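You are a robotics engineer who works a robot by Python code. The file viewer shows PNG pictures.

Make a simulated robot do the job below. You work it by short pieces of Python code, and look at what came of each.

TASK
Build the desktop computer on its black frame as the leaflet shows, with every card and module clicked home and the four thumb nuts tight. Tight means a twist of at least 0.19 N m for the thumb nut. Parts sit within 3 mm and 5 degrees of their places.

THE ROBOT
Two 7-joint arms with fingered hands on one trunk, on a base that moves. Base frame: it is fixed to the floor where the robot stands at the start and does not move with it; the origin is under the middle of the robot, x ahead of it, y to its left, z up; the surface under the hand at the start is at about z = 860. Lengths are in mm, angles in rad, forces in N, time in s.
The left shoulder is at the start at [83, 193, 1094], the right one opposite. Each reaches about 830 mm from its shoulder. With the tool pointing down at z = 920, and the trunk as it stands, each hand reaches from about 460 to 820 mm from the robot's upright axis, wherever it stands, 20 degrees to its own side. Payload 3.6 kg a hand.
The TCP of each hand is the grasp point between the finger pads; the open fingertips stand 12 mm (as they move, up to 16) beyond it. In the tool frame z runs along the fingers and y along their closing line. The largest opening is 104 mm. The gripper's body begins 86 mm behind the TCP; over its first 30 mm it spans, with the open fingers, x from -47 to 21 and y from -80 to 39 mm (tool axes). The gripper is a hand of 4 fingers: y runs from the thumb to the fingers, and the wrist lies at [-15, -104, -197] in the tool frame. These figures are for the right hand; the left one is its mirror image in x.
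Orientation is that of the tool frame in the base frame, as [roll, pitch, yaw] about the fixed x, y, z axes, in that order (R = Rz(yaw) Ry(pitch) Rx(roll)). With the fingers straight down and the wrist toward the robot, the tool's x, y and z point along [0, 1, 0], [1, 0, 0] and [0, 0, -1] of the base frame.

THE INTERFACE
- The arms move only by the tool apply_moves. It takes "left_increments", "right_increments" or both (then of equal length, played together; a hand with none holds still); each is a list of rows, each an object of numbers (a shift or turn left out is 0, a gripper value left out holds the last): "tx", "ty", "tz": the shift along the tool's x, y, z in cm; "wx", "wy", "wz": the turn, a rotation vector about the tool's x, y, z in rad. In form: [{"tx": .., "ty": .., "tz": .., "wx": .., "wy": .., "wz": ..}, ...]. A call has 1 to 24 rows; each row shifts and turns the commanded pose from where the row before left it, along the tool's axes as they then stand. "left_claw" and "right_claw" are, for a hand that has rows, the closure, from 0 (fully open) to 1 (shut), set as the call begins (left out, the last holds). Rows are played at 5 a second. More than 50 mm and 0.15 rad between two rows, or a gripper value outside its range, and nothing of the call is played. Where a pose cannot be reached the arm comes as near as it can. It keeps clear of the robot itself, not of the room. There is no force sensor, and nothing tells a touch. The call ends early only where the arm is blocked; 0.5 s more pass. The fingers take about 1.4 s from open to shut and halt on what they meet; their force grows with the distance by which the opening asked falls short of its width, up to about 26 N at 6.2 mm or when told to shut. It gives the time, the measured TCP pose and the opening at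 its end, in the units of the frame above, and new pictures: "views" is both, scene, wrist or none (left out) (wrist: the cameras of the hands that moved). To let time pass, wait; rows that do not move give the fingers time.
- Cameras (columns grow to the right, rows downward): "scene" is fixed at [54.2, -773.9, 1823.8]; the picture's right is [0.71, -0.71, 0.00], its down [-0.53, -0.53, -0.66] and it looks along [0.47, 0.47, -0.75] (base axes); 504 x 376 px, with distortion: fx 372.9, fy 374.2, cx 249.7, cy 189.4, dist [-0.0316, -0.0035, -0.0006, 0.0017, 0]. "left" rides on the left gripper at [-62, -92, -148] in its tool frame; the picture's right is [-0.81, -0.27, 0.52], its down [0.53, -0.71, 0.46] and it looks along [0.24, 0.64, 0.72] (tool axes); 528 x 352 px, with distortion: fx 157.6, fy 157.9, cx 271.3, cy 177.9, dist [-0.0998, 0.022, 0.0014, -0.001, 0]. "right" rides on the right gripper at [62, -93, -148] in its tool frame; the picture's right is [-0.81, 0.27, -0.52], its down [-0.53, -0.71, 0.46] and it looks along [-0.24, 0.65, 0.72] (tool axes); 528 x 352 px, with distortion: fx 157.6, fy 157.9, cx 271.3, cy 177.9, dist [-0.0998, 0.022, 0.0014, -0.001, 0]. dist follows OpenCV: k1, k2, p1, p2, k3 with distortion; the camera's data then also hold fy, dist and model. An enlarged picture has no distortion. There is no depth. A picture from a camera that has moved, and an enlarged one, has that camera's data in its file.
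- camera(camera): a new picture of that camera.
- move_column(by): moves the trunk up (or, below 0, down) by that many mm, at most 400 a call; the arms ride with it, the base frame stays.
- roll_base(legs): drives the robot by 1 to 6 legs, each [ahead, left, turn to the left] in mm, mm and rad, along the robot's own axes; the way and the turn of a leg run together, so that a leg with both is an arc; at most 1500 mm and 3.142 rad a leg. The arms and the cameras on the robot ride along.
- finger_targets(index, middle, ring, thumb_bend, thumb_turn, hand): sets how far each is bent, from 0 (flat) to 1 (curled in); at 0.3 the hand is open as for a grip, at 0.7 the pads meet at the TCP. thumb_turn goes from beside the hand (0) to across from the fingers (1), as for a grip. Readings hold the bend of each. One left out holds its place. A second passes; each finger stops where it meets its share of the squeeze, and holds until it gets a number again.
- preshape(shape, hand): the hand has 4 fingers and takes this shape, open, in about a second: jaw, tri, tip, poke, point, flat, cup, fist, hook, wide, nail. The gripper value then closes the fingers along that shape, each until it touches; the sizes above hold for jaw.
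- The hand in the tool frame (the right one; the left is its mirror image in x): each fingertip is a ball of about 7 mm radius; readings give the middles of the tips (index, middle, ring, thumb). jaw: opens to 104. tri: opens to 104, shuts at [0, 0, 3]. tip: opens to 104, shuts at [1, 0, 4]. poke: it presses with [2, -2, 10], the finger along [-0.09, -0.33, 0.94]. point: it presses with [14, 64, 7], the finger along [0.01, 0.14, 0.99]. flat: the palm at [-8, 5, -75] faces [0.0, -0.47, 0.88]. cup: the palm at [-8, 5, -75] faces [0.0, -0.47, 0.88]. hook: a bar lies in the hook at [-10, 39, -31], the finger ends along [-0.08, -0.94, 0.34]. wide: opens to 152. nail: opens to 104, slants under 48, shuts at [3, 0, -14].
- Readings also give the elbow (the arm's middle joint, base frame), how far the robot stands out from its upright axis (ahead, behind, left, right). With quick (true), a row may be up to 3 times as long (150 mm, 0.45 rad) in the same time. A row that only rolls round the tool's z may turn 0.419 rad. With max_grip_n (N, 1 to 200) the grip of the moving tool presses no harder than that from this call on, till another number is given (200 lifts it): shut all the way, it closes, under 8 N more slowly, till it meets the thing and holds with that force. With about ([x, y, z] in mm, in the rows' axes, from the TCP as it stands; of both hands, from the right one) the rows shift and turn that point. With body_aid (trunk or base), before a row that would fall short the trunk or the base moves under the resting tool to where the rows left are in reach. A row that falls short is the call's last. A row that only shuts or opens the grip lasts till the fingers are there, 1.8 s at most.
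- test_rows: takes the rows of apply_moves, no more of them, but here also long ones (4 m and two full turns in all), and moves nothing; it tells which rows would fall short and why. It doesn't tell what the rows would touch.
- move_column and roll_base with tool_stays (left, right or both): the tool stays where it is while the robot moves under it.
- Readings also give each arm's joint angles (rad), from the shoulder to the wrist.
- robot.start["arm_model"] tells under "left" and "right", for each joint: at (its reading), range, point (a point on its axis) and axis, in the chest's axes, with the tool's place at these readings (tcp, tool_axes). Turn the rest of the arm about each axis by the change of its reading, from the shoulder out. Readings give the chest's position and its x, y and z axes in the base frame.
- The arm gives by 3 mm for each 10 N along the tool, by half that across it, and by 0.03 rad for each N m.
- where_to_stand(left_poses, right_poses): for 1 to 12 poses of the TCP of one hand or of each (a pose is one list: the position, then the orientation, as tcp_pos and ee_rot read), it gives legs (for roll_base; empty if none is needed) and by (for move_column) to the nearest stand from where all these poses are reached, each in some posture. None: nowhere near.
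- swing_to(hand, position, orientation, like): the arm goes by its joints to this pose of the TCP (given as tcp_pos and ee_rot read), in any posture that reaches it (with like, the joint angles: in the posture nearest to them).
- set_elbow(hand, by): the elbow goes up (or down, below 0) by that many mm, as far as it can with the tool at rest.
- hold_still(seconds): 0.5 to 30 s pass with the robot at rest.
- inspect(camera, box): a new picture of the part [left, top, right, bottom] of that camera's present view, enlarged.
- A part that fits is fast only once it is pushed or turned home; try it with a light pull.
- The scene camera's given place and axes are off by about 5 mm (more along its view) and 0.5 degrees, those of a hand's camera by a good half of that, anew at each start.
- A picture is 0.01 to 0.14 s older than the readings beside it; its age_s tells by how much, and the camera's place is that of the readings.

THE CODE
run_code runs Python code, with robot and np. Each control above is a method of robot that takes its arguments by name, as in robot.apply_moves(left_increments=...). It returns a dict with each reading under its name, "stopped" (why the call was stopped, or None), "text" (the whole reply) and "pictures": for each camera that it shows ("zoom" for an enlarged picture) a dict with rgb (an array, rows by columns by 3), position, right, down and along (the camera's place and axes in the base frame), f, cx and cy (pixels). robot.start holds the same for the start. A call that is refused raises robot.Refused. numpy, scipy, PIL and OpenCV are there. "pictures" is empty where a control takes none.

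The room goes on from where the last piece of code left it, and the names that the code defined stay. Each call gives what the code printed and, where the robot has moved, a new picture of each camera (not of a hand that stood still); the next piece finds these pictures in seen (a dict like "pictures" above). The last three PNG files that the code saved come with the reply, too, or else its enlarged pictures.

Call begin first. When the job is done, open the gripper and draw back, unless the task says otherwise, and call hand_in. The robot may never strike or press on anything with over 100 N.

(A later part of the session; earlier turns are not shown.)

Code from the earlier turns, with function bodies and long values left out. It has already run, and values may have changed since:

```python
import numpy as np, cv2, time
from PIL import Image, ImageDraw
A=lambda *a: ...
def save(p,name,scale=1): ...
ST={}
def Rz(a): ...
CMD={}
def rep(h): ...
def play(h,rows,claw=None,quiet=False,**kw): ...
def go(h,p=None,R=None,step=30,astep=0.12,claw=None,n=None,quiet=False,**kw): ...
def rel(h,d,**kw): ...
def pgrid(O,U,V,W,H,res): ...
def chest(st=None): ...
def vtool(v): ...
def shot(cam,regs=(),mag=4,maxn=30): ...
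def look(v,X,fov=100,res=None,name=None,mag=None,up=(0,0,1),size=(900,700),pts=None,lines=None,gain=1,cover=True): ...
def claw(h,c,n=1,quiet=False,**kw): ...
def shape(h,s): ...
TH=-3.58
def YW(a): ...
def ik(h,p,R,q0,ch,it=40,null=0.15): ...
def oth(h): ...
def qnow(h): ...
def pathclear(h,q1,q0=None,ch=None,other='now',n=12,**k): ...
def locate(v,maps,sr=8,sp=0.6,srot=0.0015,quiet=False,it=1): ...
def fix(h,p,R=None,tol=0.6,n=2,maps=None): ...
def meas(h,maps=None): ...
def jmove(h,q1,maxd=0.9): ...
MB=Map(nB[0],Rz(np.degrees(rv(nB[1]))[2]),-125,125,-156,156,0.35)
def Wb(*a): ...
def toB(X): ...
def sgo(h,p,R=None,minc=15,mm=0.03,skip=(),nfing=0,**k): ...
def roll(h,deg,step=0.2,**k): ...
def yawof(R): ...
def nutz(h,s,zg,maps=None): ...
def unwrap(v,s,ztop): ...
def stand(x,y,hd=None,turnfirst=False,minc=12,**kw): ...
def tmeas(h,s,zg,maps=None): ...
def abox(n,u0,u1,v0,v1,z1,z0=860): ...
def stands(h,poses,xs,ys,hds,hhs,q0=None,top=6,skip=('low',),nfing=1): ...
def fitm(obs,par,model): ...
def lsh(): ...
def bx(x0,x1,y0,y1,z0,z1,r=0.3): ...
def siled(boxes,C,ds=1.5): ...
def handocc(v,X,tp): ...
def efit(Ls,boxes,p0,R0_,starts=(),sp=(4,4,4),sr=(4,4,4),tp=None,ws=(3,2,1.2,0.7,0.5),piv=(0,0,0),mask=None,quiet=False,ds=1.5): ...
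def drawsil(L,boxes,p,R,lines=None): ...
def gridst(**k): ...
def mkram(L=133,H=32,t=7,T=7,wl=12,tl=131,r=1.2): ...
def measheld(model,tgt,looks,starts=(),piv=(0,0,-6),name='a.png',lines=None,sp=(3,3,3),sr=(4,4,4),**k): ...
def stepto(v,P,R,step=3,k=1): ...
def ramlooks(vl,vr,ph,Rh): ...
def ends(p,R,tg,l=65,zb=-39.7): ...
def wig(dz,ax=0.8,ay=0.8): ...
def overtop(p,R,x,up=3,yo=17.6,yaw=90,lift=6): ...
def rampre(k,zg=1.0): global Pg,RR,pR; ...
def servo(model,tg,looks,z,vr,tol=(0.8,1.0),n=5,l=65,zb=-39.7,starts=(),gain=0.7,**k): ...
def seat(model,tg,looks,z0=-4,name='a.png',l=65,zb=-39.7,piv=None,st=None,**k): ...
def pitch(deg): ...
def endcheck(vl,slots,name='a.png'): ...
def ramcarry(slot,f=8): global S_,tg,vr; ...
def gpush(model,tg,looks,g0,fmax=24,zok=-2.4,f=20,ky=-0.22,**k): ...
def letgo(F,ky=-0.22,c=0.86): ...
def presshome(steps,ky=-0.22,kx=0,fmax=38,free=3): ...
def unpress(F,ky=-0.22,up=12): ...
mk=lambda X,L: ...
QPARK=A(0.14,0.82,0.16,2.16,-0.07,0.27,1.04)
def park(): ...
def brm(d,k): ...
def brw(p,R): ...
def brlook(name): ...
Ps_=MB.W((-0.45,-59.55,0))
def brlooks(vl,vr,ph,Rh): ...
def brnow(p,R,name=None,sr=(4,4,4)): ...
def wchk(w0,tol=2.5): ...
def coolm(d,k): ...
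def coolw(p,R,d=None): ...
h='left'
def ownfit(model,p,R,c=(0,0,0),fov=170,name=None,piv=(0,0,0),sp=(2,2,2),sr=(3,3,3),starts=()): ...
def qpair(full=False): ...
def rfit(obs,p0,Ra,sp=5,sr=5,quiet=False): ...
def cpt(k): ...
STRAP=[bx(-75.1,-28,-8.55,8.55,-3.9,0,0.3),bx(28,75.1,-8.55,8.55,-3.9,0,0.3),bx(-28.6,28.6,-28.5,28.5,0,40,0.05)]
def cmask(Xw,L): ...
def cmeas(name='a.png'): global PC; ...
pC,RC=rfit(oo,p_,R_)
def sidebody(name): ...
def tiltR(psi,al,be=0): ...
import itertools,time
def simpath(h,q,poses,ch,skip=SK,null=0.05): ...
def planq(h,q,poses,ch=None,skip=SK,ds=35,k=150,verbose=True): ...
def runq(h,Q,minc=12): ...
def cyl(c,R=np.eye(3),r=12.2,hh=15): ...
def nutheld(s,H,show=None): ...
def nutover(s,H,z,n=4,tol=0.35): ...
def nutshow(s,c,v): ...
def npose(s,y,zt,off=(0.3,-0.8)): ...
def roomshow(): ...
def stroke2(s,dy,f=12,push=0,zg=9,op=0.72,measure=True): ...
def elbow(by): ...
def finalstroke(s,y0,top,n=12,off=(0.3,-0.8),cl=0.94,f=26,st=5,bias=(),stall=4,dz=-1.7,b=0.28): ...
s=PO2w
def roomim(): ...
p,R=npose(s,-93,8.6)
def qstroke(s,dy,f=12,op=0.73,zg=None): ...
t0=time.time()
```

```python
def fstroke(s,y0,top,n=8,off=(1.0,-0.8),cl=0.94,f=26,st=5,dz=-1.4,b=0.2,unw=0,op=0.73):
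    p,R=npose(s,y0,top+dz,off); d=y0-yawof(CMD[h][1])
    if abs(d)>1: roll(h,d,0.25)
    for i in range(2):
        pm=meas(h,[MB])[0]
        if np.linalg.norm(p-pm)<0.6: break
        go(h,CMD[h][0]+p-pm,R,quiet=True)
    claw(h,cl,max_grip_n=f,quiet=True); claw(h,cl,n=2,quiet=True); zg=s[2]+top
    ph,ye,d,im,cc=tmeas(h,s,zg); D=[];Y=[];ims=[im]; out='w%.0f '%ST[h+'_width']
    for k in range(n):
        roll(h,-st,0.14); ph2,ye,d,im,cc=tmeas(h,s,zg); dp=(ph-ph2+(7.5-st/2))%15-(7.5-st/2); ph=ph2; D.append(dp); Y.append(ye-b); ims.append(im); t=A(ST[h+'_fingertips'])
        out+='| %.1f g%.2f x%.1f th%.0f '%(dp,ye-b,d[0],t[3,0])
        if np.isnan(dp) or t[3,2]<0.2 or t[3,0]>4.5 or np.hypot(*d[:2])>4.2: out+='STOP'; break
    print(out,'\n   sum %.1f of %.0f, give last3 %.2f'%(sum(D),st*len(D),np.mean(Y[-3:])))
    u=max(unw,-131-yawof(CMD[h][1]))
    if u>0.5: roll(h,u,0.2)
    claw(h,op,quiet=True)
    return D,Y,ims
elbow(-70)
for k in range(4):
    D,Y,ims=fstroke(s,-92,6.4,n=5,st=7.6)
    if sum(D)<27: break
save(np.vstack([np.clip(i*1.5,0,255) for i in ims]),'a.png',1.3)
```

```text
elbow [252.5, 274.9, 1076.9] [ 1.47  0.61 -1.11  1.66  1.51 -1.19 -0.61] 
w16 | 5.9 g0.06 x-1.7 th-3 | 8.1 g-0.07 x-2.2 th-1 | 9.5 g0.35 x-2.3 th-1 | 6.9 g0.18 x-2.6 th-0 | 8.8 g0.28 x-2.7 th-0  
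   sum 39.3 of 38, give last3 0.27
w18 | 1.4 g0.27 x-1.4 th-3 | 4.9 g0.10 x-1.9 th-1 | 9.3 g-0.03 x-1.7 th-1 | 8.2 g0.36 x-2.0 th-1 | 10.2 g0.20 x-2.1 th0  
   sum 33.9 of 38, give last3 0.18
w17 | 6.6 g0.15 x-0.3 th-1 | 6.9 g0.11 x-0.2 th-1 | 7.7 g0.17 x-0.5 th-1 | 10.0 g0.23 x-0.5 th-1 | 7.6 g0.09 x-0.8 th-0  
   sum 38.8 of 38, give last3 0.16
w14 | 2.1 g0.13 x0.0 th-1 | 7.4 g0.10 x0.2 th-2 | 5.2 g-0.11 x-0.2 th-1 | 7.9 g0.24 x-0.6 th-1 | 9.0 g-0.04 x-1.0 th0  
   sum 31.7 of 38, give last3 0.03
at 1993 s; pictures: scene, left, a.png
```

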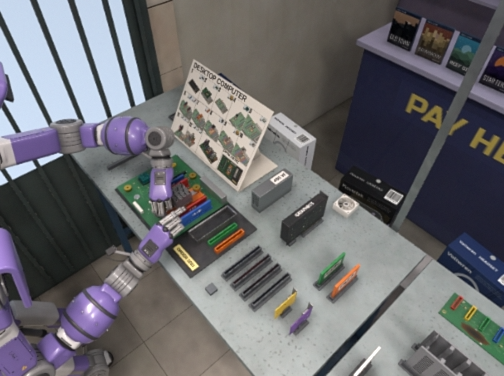

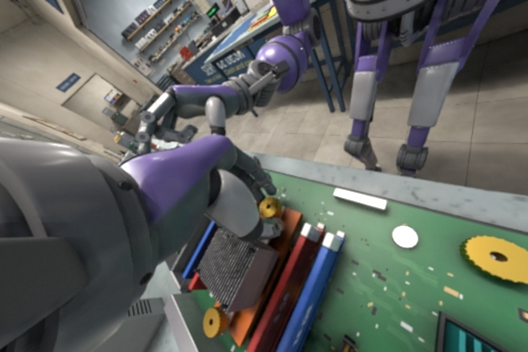

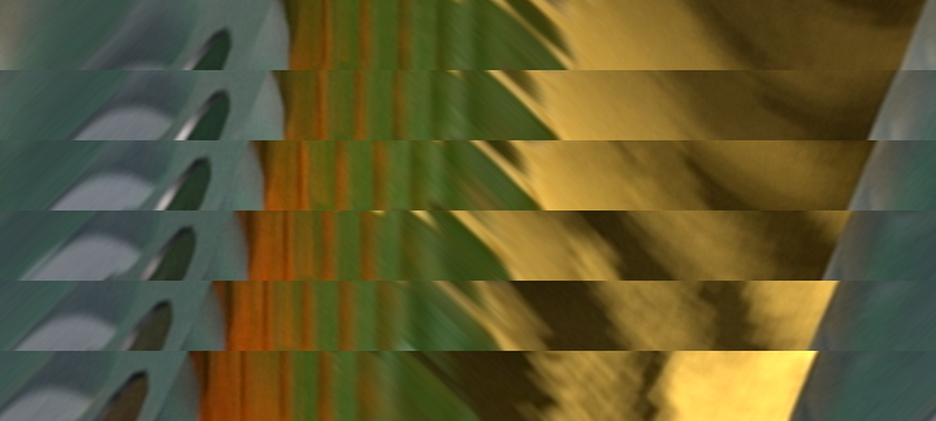

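```python
for k in range(5):
    D,Y,ims=fstroke(s,-92,6.2,n=6,st=7.3)
    if sum(D)<25: break
z,e,v,im=nutz(h,s,s[2]+6.2); print(z-s[2])
save(np.vstack([np.clip(i*1.5,0,255) for i in ims]),'a.png',1.3)
```

```text
w14 | 6.7 g-0.22 x-0.8 th-1 | 7.2 g-0.21 x-0.6 th-1 | 4.2 g-0.04 x-0.3 th-1 | 6.7 g0.08 x-0.0 th-2 | 5.0 g0.32 x0.0 th-2 | 7.0 g0.16 x-0.2 th-2  
   sum 36.7 of 44, give last3 0.19
w17 | 0.7 g-0.22 x-0.7 th-1 | 3.4 g0.01 x-1.1 th-0 | 7.8 g-0.14 x-0.7 th-0 | 7.5 g0.06 x-0.7 th-0 | 4.9 g0.05 x-0.9 th-0 | 7.6 g0.31 x-0.8 th-0  
   sum 31.9 of 44, give last3 0.14
w18 | 1.7 g-0.02 x-1.7 th-2 | 2.4 g0.02 x-1.9 th-2 | 6.7 g0.33 x-1.7 th-2 | 9.8 g0.54 x-1.7 th-2 | 5.3 g0.63 x-0.7 th3 | 6.5 g0.49 x-0.7 th3  
   sum 32.5 of 44, give last3 0.56
w18 | 0.4 g0.05 x0.2 th-1 | 0.4 g0.37 x0.7 th-3 | 11.0 g0.08 x0.3 th-4 | 1.0 g0.60 x-0.3 th-4 | 0.7 g0.18 x-2.6 th-4 | 5.6 g0.35 x-3.4 th-3  
   sum 19.2 of 44, give last3 0.38
6.163291742252568
at 2031 s; pictures: scene, a.png
```

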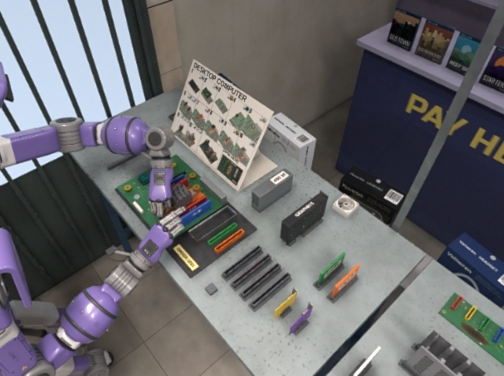

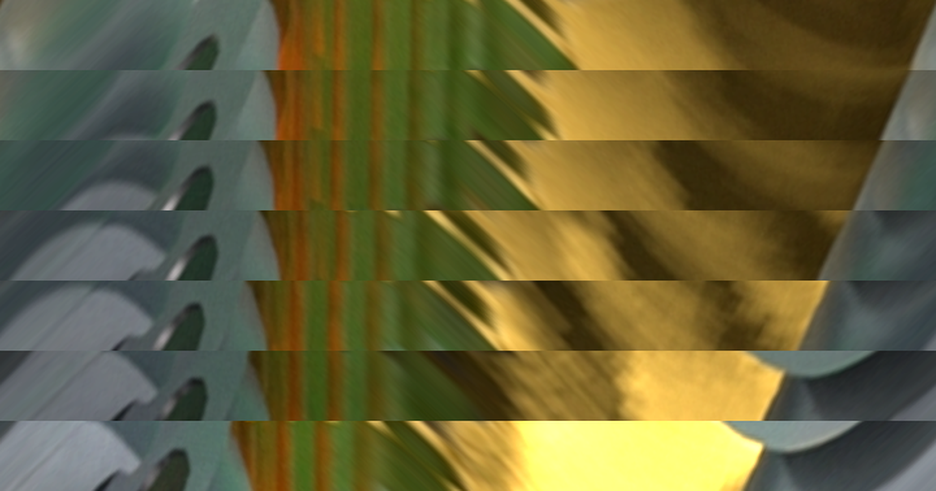

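```python
for k,off in enumerate([(0.8,-0.8),(0.3,-0.8),(1.2,-0.8)]):
    D,Y,ims=fstroke(s,-91,6.2,n=9,st=5,off=off)
save(np.vstack([np.clip(i*1.5,0,255) for i in ims]),'a.png',1.3)
```

```text
w19 | 0.8 g-0.11 x-1.2 th-2 | 1.4 g0.01 x-1.8 th-2 | 0.3 g0.19 x-2.0 th-2 | -1.2 g0.57 x-2.1 th-2 | 5.8 g0.13 x-2.2 th-2 | 0.6 g0.49 x-2.2 th-2 | 5.6 g0.59 x-1.2 th3 | 3.2 g0.33 x-0.8 th4 | 0.5 g0.49 x-0.2 th1  
   sum 16.9 of 45, give last3 0.47
w14 | -0.4 g0.03 x0.0 th-1 | -0.6 g-0.19 x-0.7 th-3 | 1.7 g0.13 x-0.5 th-3 | -1.9 g0.05 x-0.8 th-3 | 4.9 g0.24 x0.2 th-3 | 6.1 g-0.03 x-2.7 th-0 | 1.3 g0.14 x-3.4 th-0 | 3.6 g0.39 x-3.2 th-1 | 4.2 g0.30 x-3.4 th-1  
   sum 18.9 of 45, give last3 0.27
w17 | -0.5 g0.02 x-1.0 th-2 | 0.4 g-0.07 x-1.0 th-4 | -0.5 g0.03 x-1.8 th-4 | -2.8 g0.22 x-2.1 th-4 | -0.1 g0.39 x-2.5 th-4 | 5.1 g0.54 x-1.3 th2 | 0.3 g-0.07 x1.1 th11 STOP 
   sum 1.8 of 35, give last3 0.29
at 2063 s; pictures: scene, left, a.png
```

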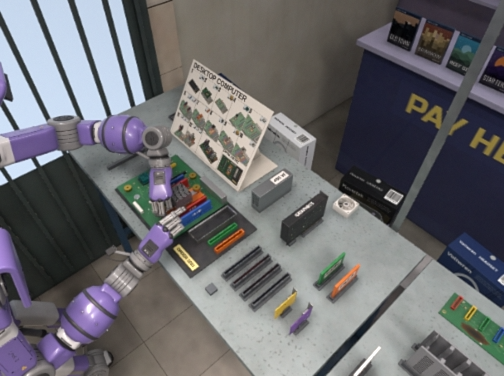

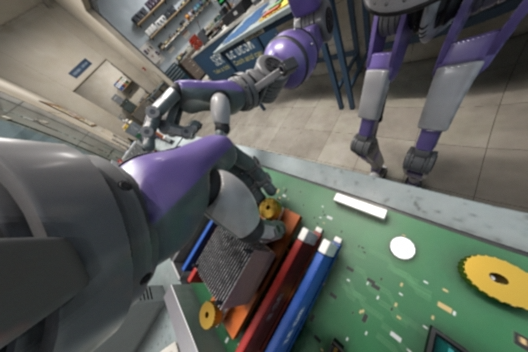

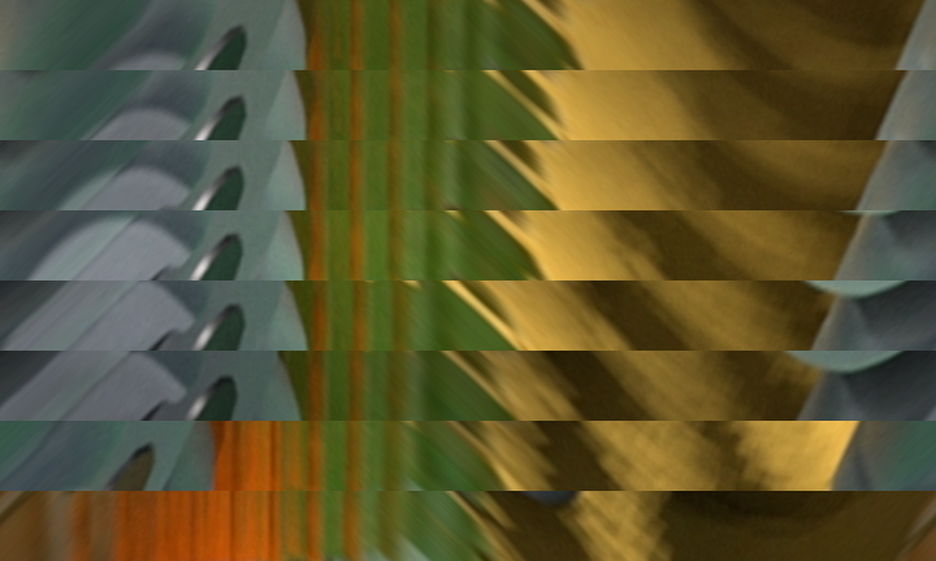

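```python
def wphase(s,top):
    d=-92-yawof(CMD[h][1])
    if abs(d)>1: roll(h,d,0.25)
    vl=shot(oth(h),[MB.pts()],3,maxn=5); locate(vl,[MB],quiet=True); im,a,m=unwrap(vl,s,s[2]+top)
    dv=vl.P[0]-s; ac=np.degrees(np.arctan2(dv[1],dv[0]))%360; i0=int(ac*2)
    return np.roll(im,130-i0,1)[:,:200]
W_=[wphase(s,6.2)]
for k,off in enumerate([(0.8,-0.8),(0.5,-0.3),(0.8,-1.2)]):
    D,Y,ims=fstroke(s,-91,6.2,n=9,st=5,off=off,dz=(-1.4,-1.8,-1.0)[k]); W_.append(wphase(s,6.2))
save(np.vstack([np.clip(i*2.2,0,255) for i in W_]),'a.png',4)
```

```text
w13 | -0.2 g-0.14 x-1.1 th-3 | -0.1 g-0.12 x-0.9 th-4 | -4.3 g0.15 x-1.3 th-4 | 1.2 g0.30 x-1.5 th-4 | 2.4 g0.34 x-1.8 th-6 | 3.7 g0.70 x-1.8 th-6 | 4.8 g0.66 x-2.0 th-6 | 4.5 g0.73 x-1.9 th-6 | 1.6 g0.23 x-5.2 th-3 STOP 
   sum 13.5 of 45, give last3 0.54
w18 | 0.1 g-0.13 x-0.2 th-1 | 0.8 g-0.13 x-0.3 th-2 | 0.6 g-0.08 x-0.0 th-3 | -1.4 g0.42 x0.4 th-3 | 0.3 g0.19 x0.1 th-4 | -1.1 g0.02 x-3.3 th-2 | 1.3 g0.31 x-3.5 th-2 | -0.5 g0.22 x-5.6 th-3 STOP 
   sum 0.1 of 40, give last3 0.18
w16 | 0.0 g0.21 x-1.2 th-2 | 0.9 g-0.13 x-0.5 th-2 | -0.2 g-0.03 x-0.1 th-3 | -2.2 g0.25 x-0.2 th-3 | -0.0 g0.49 x-0.5 th-4 | 0.2 g0.49 x-3.8 th-2 | 0.6 g0.46 x-3.9 th-2 | -1.2 g0.14 x-6.6 th-2 STOP 
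   sum -2.0 of 40, give last3 0.36
at 2096 s; pictures: scene, left, a.png
```

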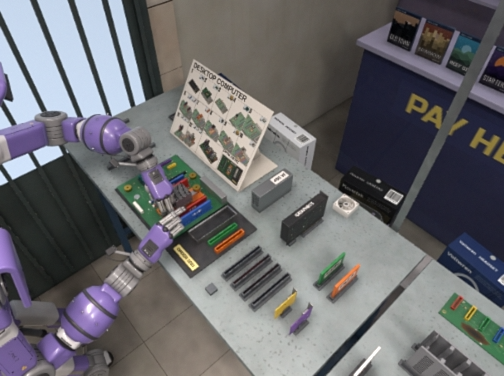

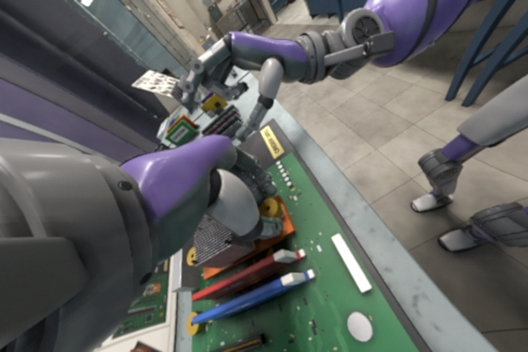

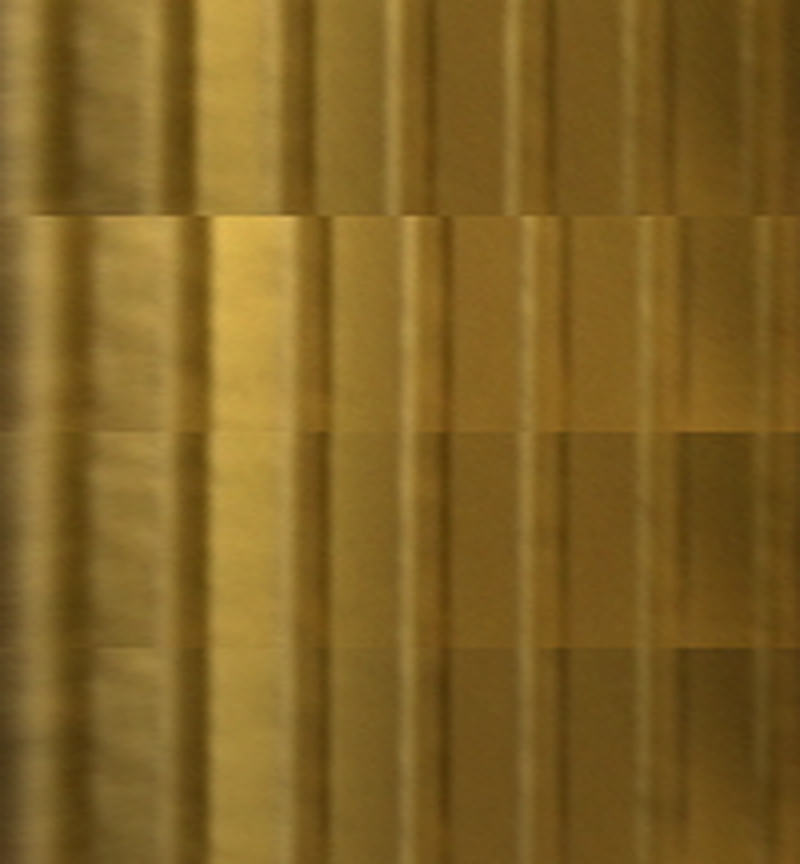

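```python
roll(h,-12,0.2); rel(h,(0,0,60),step=10)
vl,vr=qpair(); z,e,v,im=nutz(h,s,s[2]+6.2); print(z-s[2],e)
La=look(vl,s+A(30,0,5),190,size=(1000,700),gain=1.4); Lb=look(vr,Ps_+A(0,0,30),220,size=(900,700),gain=1.4)
save(np.hstack([La.im,drawsil(Lb,STRAP,pC,RC)]),'a.png')
sgo(h,A(420,120,1040),YW(-70),step=25,skip=('low','cool2'))
print(pathclear('left',QPARK),pathclear('right',QPARK))
Image.open('leaf2.png').size, Image.open('leaf3.png').size
```

```text
l t2099 p [371.8 -73.3 977.1] err [-1.5  1.3 -0.2] [-0.3  0.1  0.2] w 28.3 q [ 1.66  0.61 -1.18  1.62  1.73 -1.29 -0.76] 
6.202671788183125 0.05262178927013667
l t2101 p [ 420.7  120.5 1040. ] err [ 0.7  0.5 -0. ] [-0.2  0.1  0.1] w 28.3 q [ 1.66  1.14 -1.01  1.78  1.78 -1.25 -0.49] 
(np.float64(95.10831296802812), 'low') (np.float64(39.044550989416834), 'low')
at 2101 s; pictures: scene, left, a.png
```

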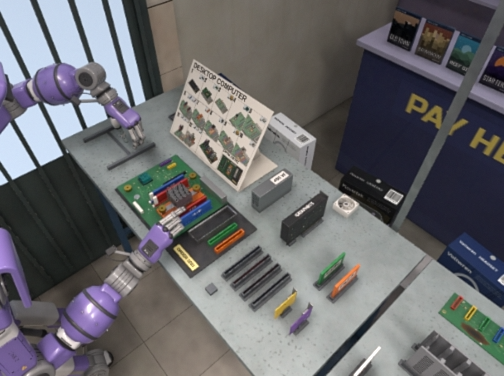

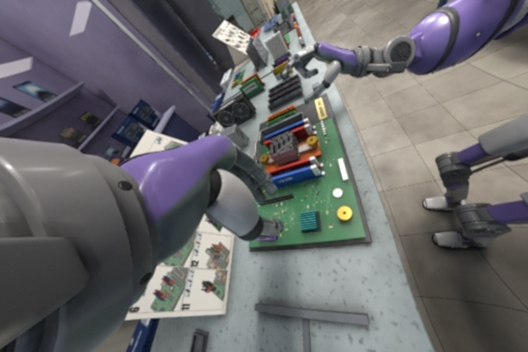

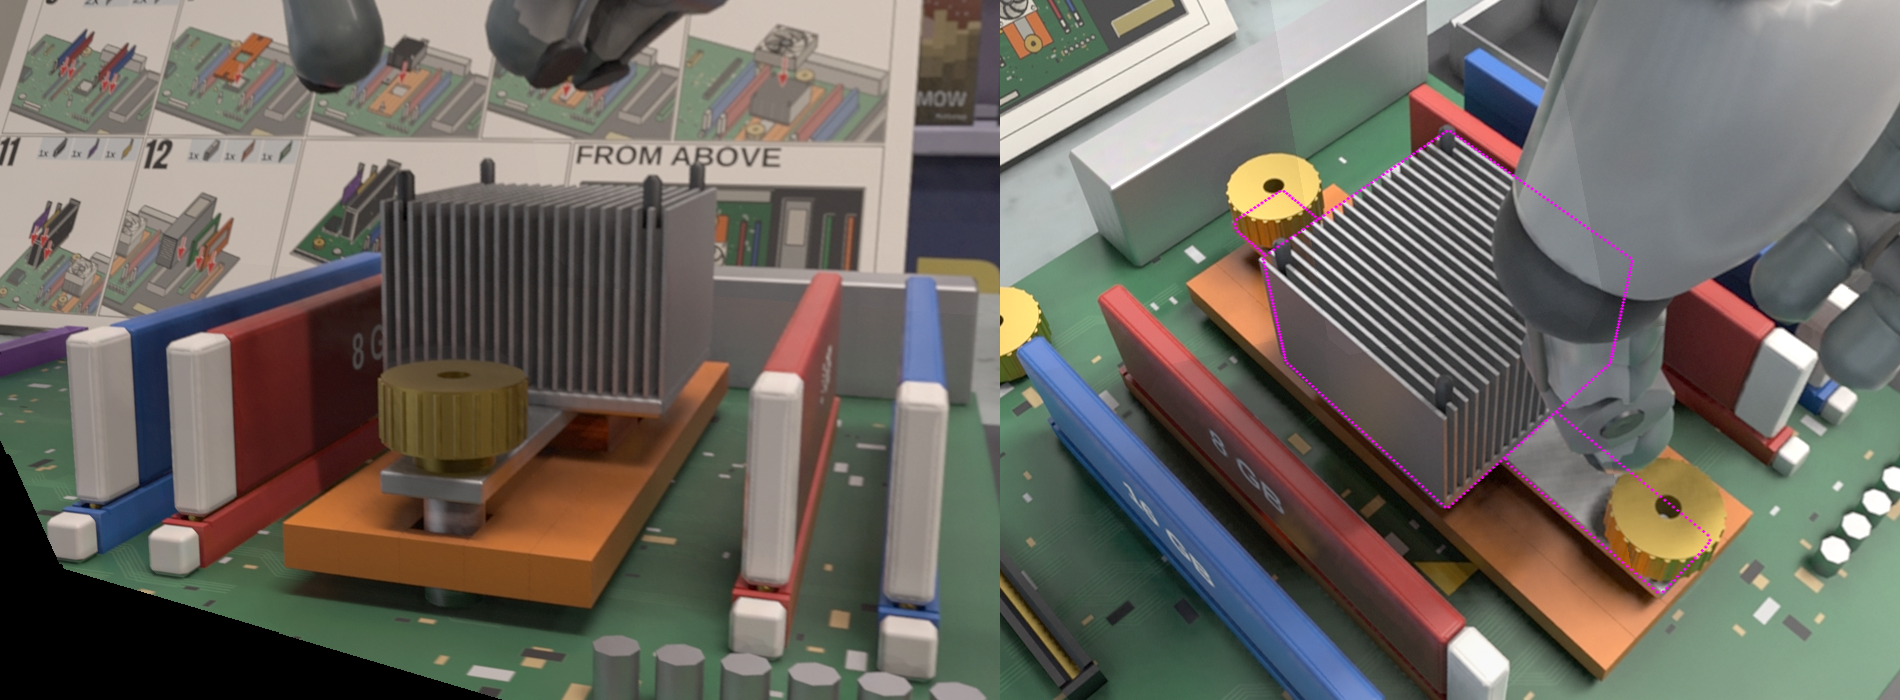

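View /workdir/runs/start0/leaf2.png

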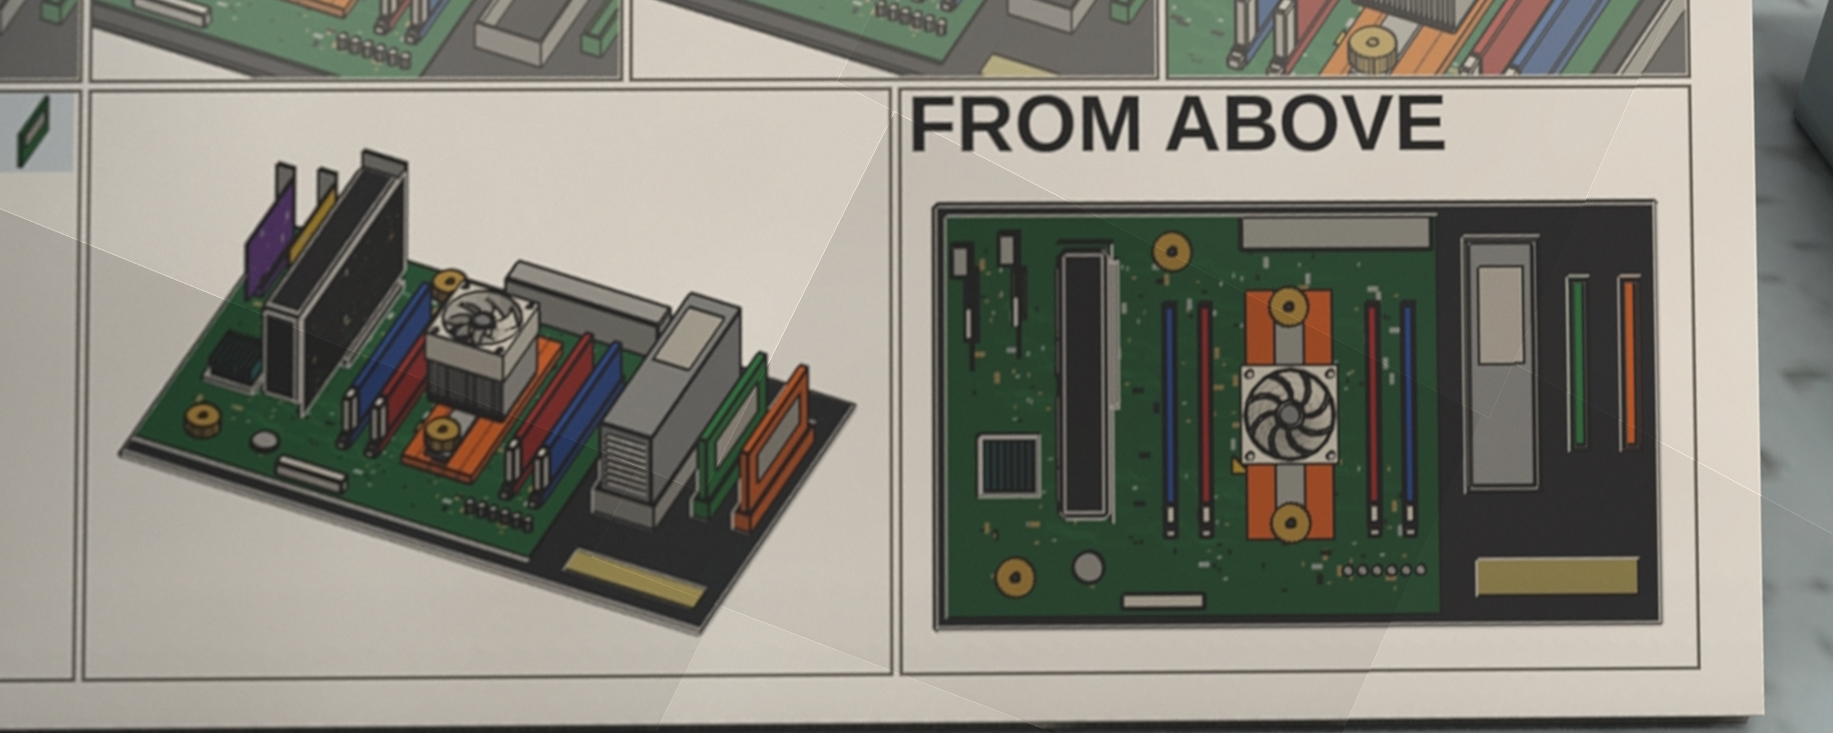

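View /workdir/runs/start0/leaf3.png

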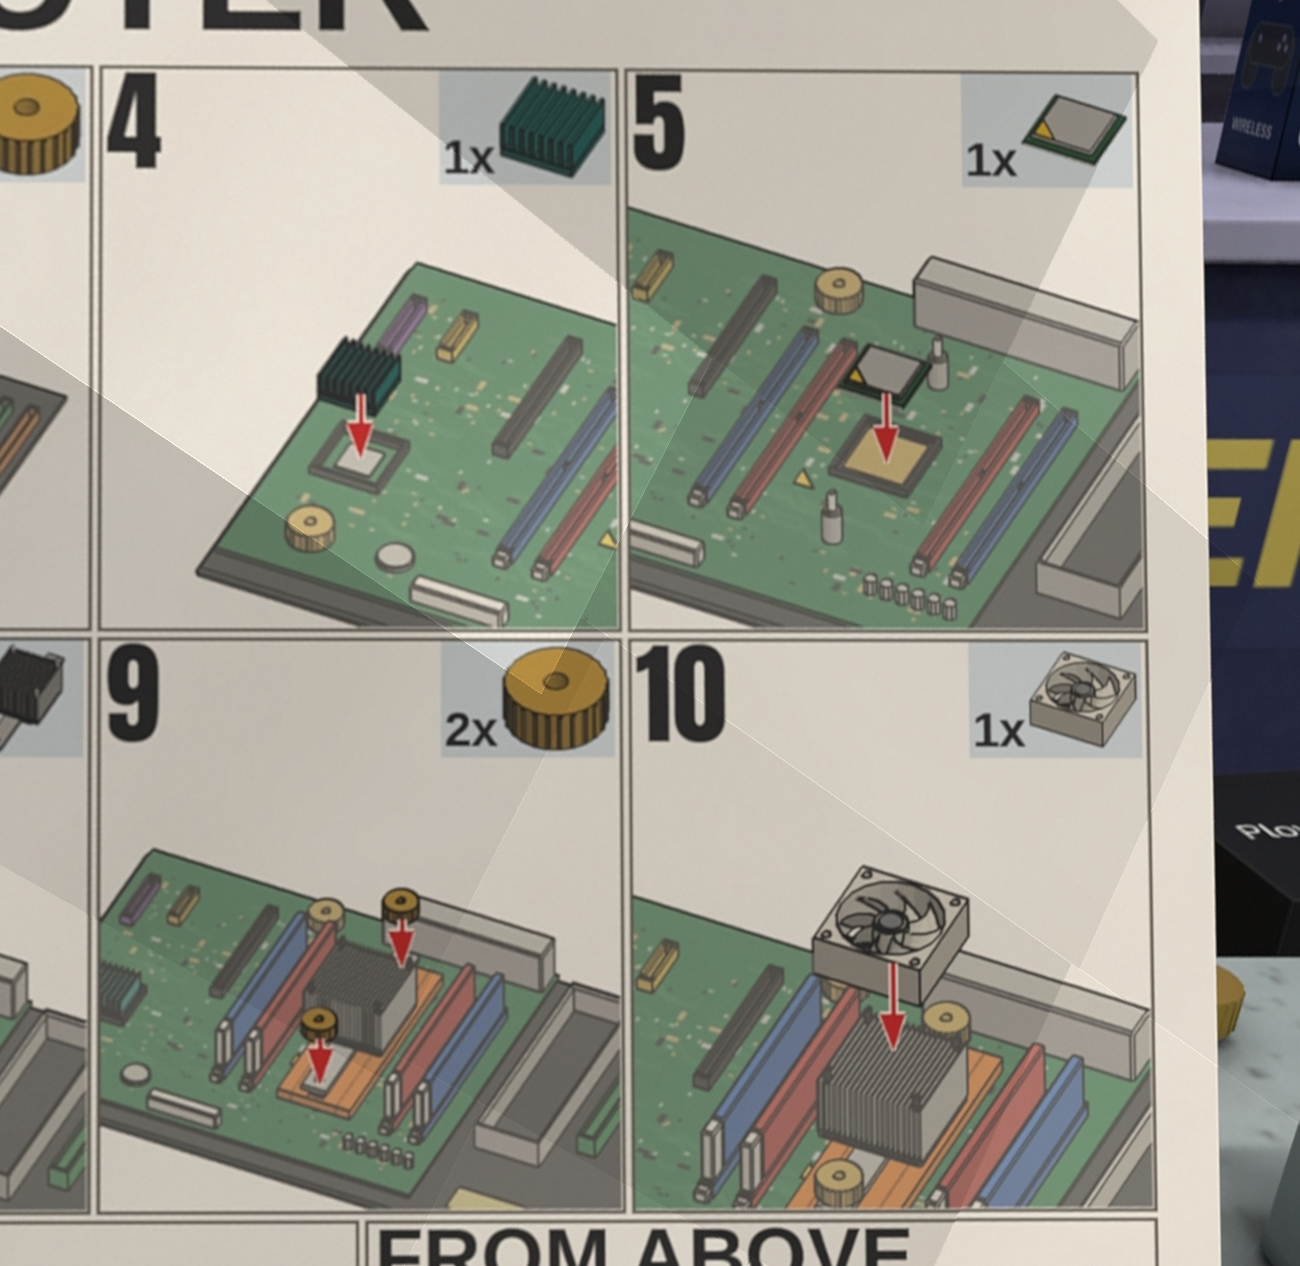

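```python
jmove('left',QPARK,0.6)
h='right'
sgo('right',CMD['right'][0]+A(-10,-120,80),step=25)
q0R=A(1.5,1.0,-0.9,1.8,1.1,-1.3,0.4)
q,m,_=ik('right',A(400,-400,1060),YW(10),q0R,chest()); print(q,m,pathclear('right',q))
jmove('right',q,0.6)
shape('right','tri'); claw('right',0.25,max_grip_n=200)
abox('gpu',598,785,-388,-345,978)
Pf=Wb(845,-410,878)
for y in (0,45,90):
    print(y); stands('right',[(Pf+A(0,0,110),YW(y)),(Pf,YW(y))],(130,190),(-400,-300,-200),(0,15,30),(108,),q0=q0R,top=3,skip=('low',))
```

```text
l t2102 p [ 483.6   77.2 1024.1] err [ 0.3 -0.2  0.1] [-0.2  0.3 -0.1] w 28.3 q [ 1.27  1.06 -0.71  1.88  1.32 -0.87 -0.11] 
l t2104 p [ 510.5   67.1 1046.6] err [ 0.5  0.3 -1.3] [ 0.1 -0.   0.2] w 28.3 q [ 0.92  1.   -0.47  1.97  0.82 -0.47  0.33] 
l t2105 p [ 482.    88.8 1084.5] err [ 0.5 -0.7 -0.2] [-0.   0.1 -0.1] w 28.3 q [ 0.51  0.89 -0.12  2.08  0.49 -0.12  0.56] 
l t2106 p [ 404.3  112.3 1088.4] err [-0.1  0.3  0.6] [0.  0.1 0. ] w 28.3 q [0.14 0.84 0.15 2.16 0.01 0.27 0.96] 
r t2108 p [ 351.8 -308.7 1072.3] err [ 0.3 -0.8  0.9] [ 0.  -0.2 -0.1] w 64.6 q [ 0.28  0.29  0.09  2.2   0.86 -0.1  -0.05] 
[ 1.728  1.028 -1.018  1.644  1.299 -1.262  0.232] 0.7447557596550509 (np.float64(102.66484197905503), 'ramR')
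r t2109 p [ 426.9 -193.2 1067. ] err [ 0.5  0.5 -2.1] [-0.1  0.  -0.2] w 64.6 q [ 0.77  0.54 -0.29  2.02  0.99 -0.48  0.06] 
r t2111 p [ 441.5 -232.6 1036.2] err [-0.3  0.4 -0.1] [ 0.  -0.1 -0.2] w 64.6 q [ 1.26  0.8  -0.68  1.83  1.16 -0.85  0.16] 
r t2112 p [ 401.5 -401.2 1060.4] err [ 0.2  0.3 -0.7] [ 0.   0.1 -0.1] w 64.6 q [ 1.69  1.01 -0.96  1.63  1.28 -1.28  0.22] 
right tri w 101.3 [[8.1, 54.3, 4.4], [-8.8, 53.9, 5.8], [-25.2, -7.0, -55.2], [0.2, -59.3, 1.8]] 
right claw 0.25 w 77.5 [[9.1, 44.7, 4.1], [-8.4, 45.8, 4.6], [-25.2, -7.0, -55.2], [0.2, -45.5, 2.5]] [0.4, 0.4, 0.95, 0.4, 0.99] 
0
6 (130, -200, 30, 108) m0.87 clr 6 gpu [ 1.12  1.63 -0.79  1.64  1.17 -0.96  0.78]
6 (190, -200, 30, 108) m0.60 clr 6 gpu [ 1.15  1.84 -0.96  1.91  1.15 -0.86  0.97]
6 (190, -300, 0, 108) m0.62 clr 6 gpu [ 1.67  0.67 -1.14  1.61  0.81 -1.39  0.91]
45
31 (190, -300, 30, 108) m0.72 clr 31 gpu [ 1.14  1.66 -0.83  1.79  1.65 -0.8  -0.06]
31 (190, -400, 30, 108) m0.66 clr 31 gpu [ 1.29  1.37 -0.82  1.85  1.31 -1.03  0.26]
31 (190, -400, 0, 108) m0.83 clr 31 gpu [ 1.67  0.5  -1.09  1.39  1.19 -1.18  0.06]
90
-34 (190, -200, 30, 108) m0.56 clr -34 pole [ 1.23  1.49 -0.78  1.14  2.15 -1.45 -1.4 ]
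-34 (190, -200, 15, 108) m0.36 clr -34 pole [ 1.66  1.03 -0.98  0.95  1.89 -1.57 -1.36]
-34 (130, -300, 30, 108) m0.36 clr -34 pole [ 1.55  1.16 -0.87  0.95  1.88 -1.5  -1.26]
at 2115 s; pictures: scene, right, left
```

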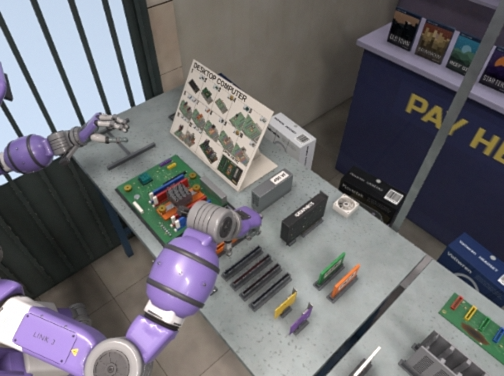

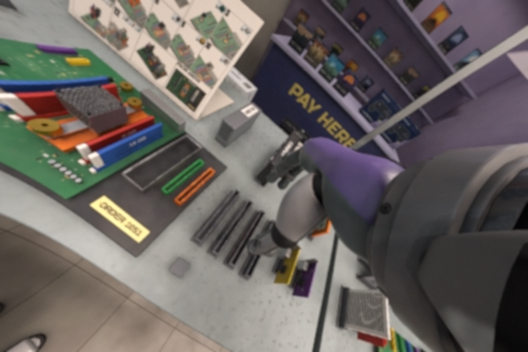

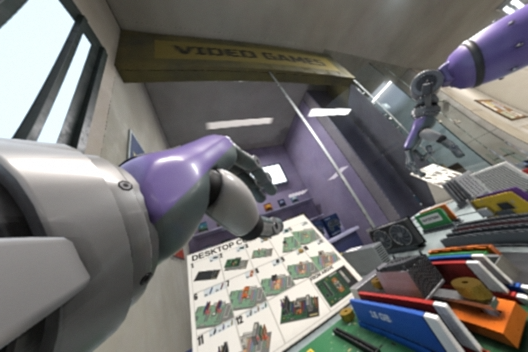

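```python
stand(60,-280,10,turnfirst=False)
stand(140,-280,10); rep('right')
vs=shot('scene'); Lfs=look(vs,Pf,130,size=(800,700),gain=1.2,name='c.png')
sgo('right',Wb(800,-470,1020),YW(25),step=25)
vf1=shot('right'); Lf1=look(vf1,Pf,130,size=(1000,850),gain=1.2,name='a.png')
sgo('right',Wb(850,-455,960),YW(35),step=20,skip=('low',))
vf2=shot('right'); Lf2=look(vf2,Pf,130,size=(1000,850),gain=1.2,name='b.png')
```

```text
base [  55.1   -277.       9.969] t 2118.6 out [661.0, 260.0, 500.0, 518.0] 
base [ 141.7   -277.9      9.969] t 2120.0 out [662.0, 260.0, 500.0, 518.0] 
r t2120 p [ 768.  -452.  1059.9] err [0. 0. 0.] [0. 0. 0.] w 78.6 q [ 1.69  1.01 -0.96  1.63  1.27 -1.28  0.22] 
r t2121 p [ 769.6 -519.  1022.7] err [0.5 0.  2.7] [-0.  -0.2  0.4] w 78.6 q [ 1.56  1.14 -0.94  1.62  1.26 -1.17  0.22] 
r t2123 p [ 818.6 -506.6  961.4] err [-1.3  0.6  1.4] [ 0.1  0.2 -0.2] w 78.6 q [ 1.53  0.94 -0.95  1.26  1.35 -1.07 -0.17]
at 2123 s; pictures: scene, right, left, c.png, a.png, b.png
```

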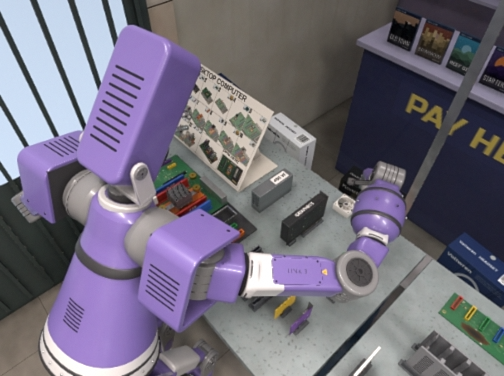

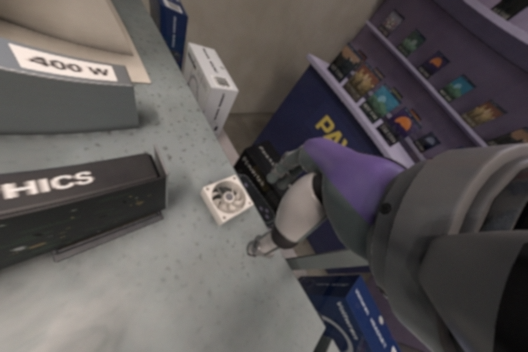

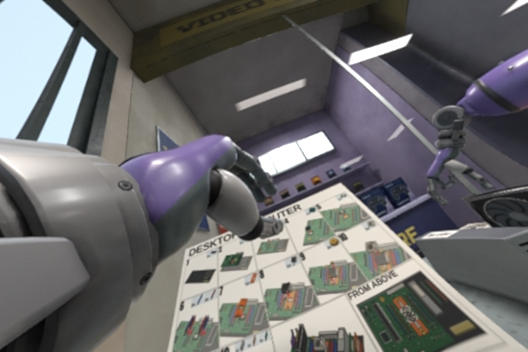

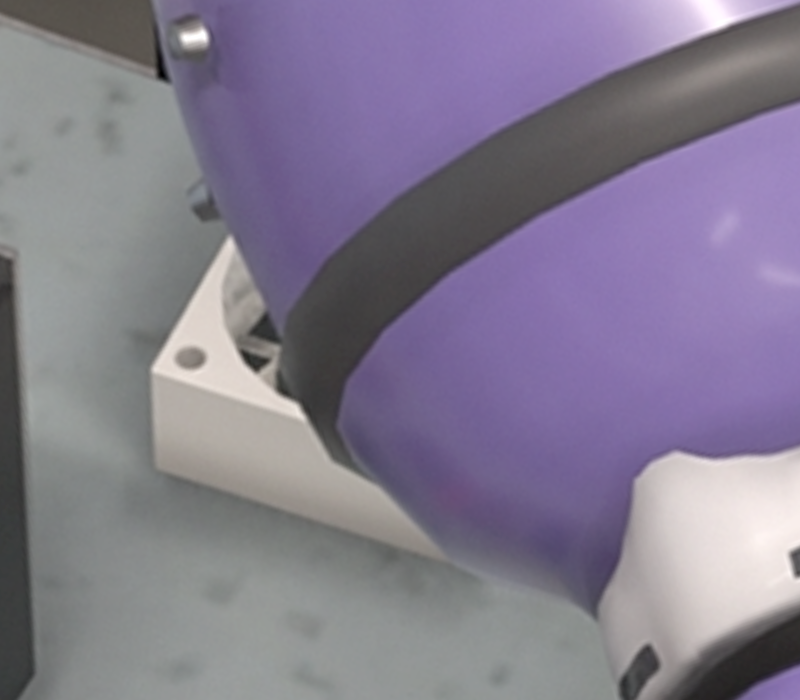

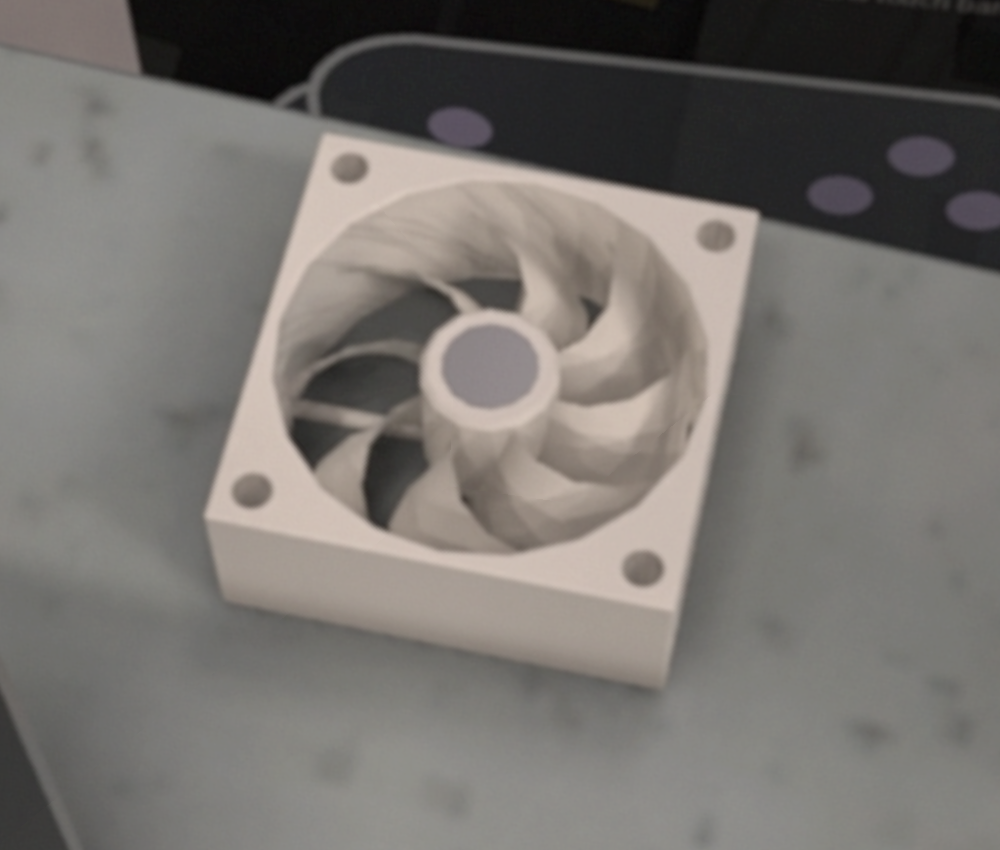

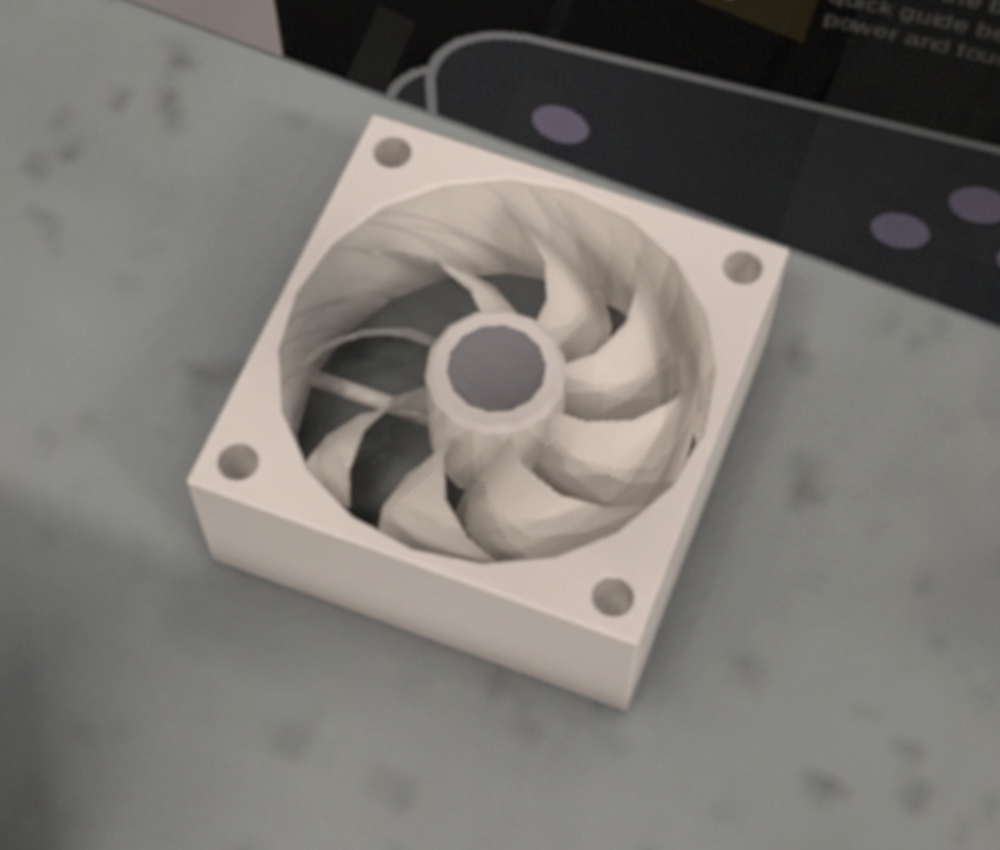

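```python
def fanm(d,k):
    t,sx,sy=k; x,y,z={'t':(sx*d['a']/2,sy*d['a']/2,d['H']),'b':(sx*d['a']/2,sy*d['a']/2,0),'h':(sx*d['e']/2,sy*d['e']/2,d['H'])}[t]
    return Wb(d['u'],d['v'],d['z'])+Rz(TH+d['yaw'])@A(x,y,z)
f1=[((325,132),('t',1,1)),((761,212),('t',1,-1)),((673,610),('t',-1,-1)),((205,516),('t',-1,1)),((224,600),('b',-1,1)),((664,688),('b',-1,-1)),((349,168),('h',1,1)),((715,236),('h',1,-1)),((643,568),('h',-1,-1)),((251,490),('h',-1,1))]
f2=[((375,114),('t',1,1)),((790,250),('t',1,-1)),((637,644),('t',-1,-1)),((188,482),('t',-1,1)),((211,558),('b',-1,1)),((627,711),('b',-1,-1)),((392,152),('h',1,1)),((742,267),('h',1,-1)),((613,596),('h',-1,-1)),((237,461),('h',-1,1))]
fs=[((151,371),('t',-1,1)),((157,469),('b',-1,1)),((190,357),('h',-1,1))]
of=[(L.o(*a),k) for L,c in ((Lf1,f1),(Lf2,f2),(Lfs,fs)) for a,k in c]
df=fitm(of,{'u':(845,20),'v':(-410,20),'z':(859,2),'yaw':(-20,20),'a':(60,4),'H':(22,6),'e':(49.7,.2)},fanm)
pF=Wb(df['u'],df['v'],df['z']); RF=Rz(TH+df['yaw'])
G=pgrid(pF+RF@A(35,35,df['H']-3),RF@A(0,-1,0),RF@A(-1,0,0),70,70,0.1)
im1=vf2.sample(G)[0]
lf=Image.open('leaf2.png').crop((1231,355,1349,473)).resize((700,700),Image.LANCZOS)
save(np.hstack([im1,np.array(lf.convert('RGB'))]),'a.png')
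```

```text
u=850.19(0.28) v=-407.22(0.11) z=860.01(0.54) yaw=3.07(0.09) a=59.69(0.17) H=24.55(0.31) e=49.94(0.14) | res [0.28 0.48 0.36 0.26 0.28 0.46 0.14 0.17 0.21 0.14 0.34 0.3  0.1  0.33 0.19 0.15 0.19 0.17 0.08 0.19 0.72 0.32 0.85]
at 2123 s; pictures: a.png
```

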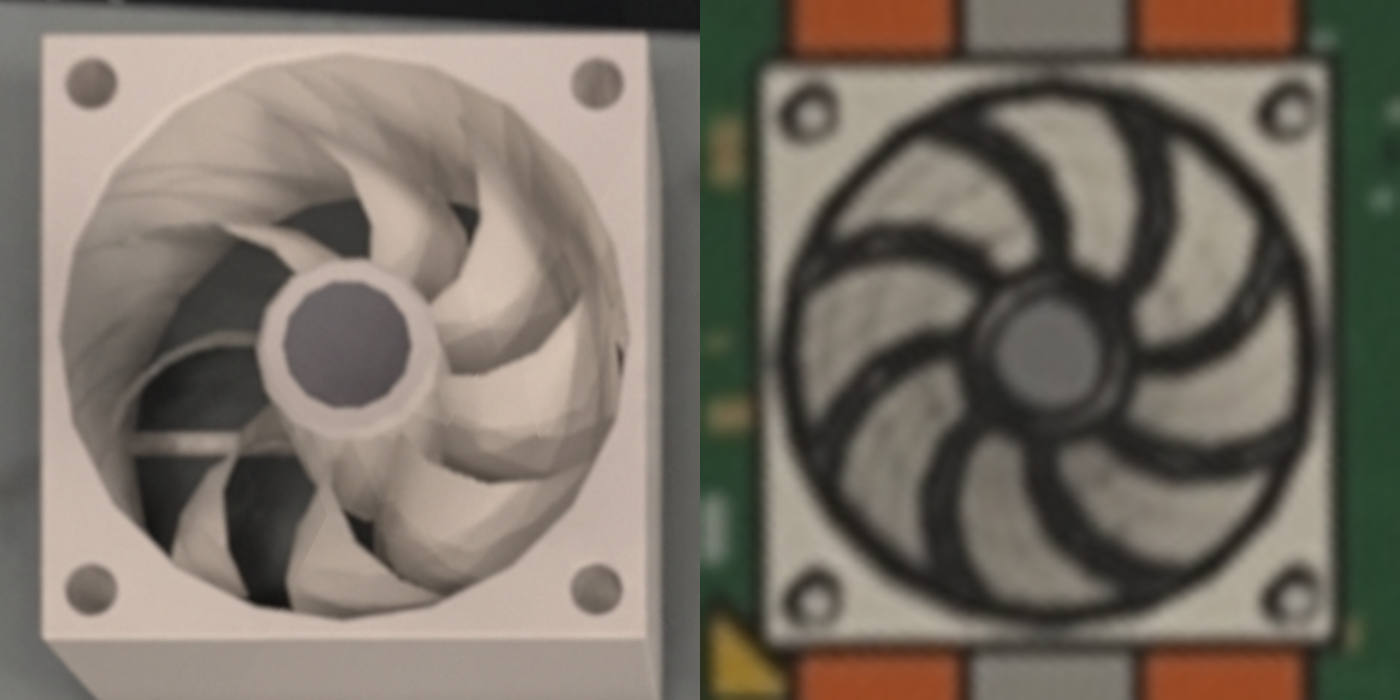

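```python
vg1=vf2
Lg1=look(vg1,Wb(745,-370,915),190,size=(1100,900),gain=1.7,name='a.png')
sgo('right',Wb(790,-500,985),YW(50),step=20,skip=('low',))
vg2=shot('right'); Lg2=look(vg2,Wb(705,-370,915),240,size=(1300,950),gain=1.7,name='b.png'); print(vg2.P[0],toB(vg2.P[0]))
```

```text
r t2124 p [ 757.2 -547.2  986.5] err [-0.   1.2  1.5] [ 0.2 -0.1 -0.2] w 78.6 q [ 1.47  1.15 -0.89  1.42  1.63 -1.14 -0.5 ] 
[ 648.85  -572.671 1136.018] [ 683.342 -531.038 1136.018]
at 2124 s; pictures: scene, right, a.png, b.png
```

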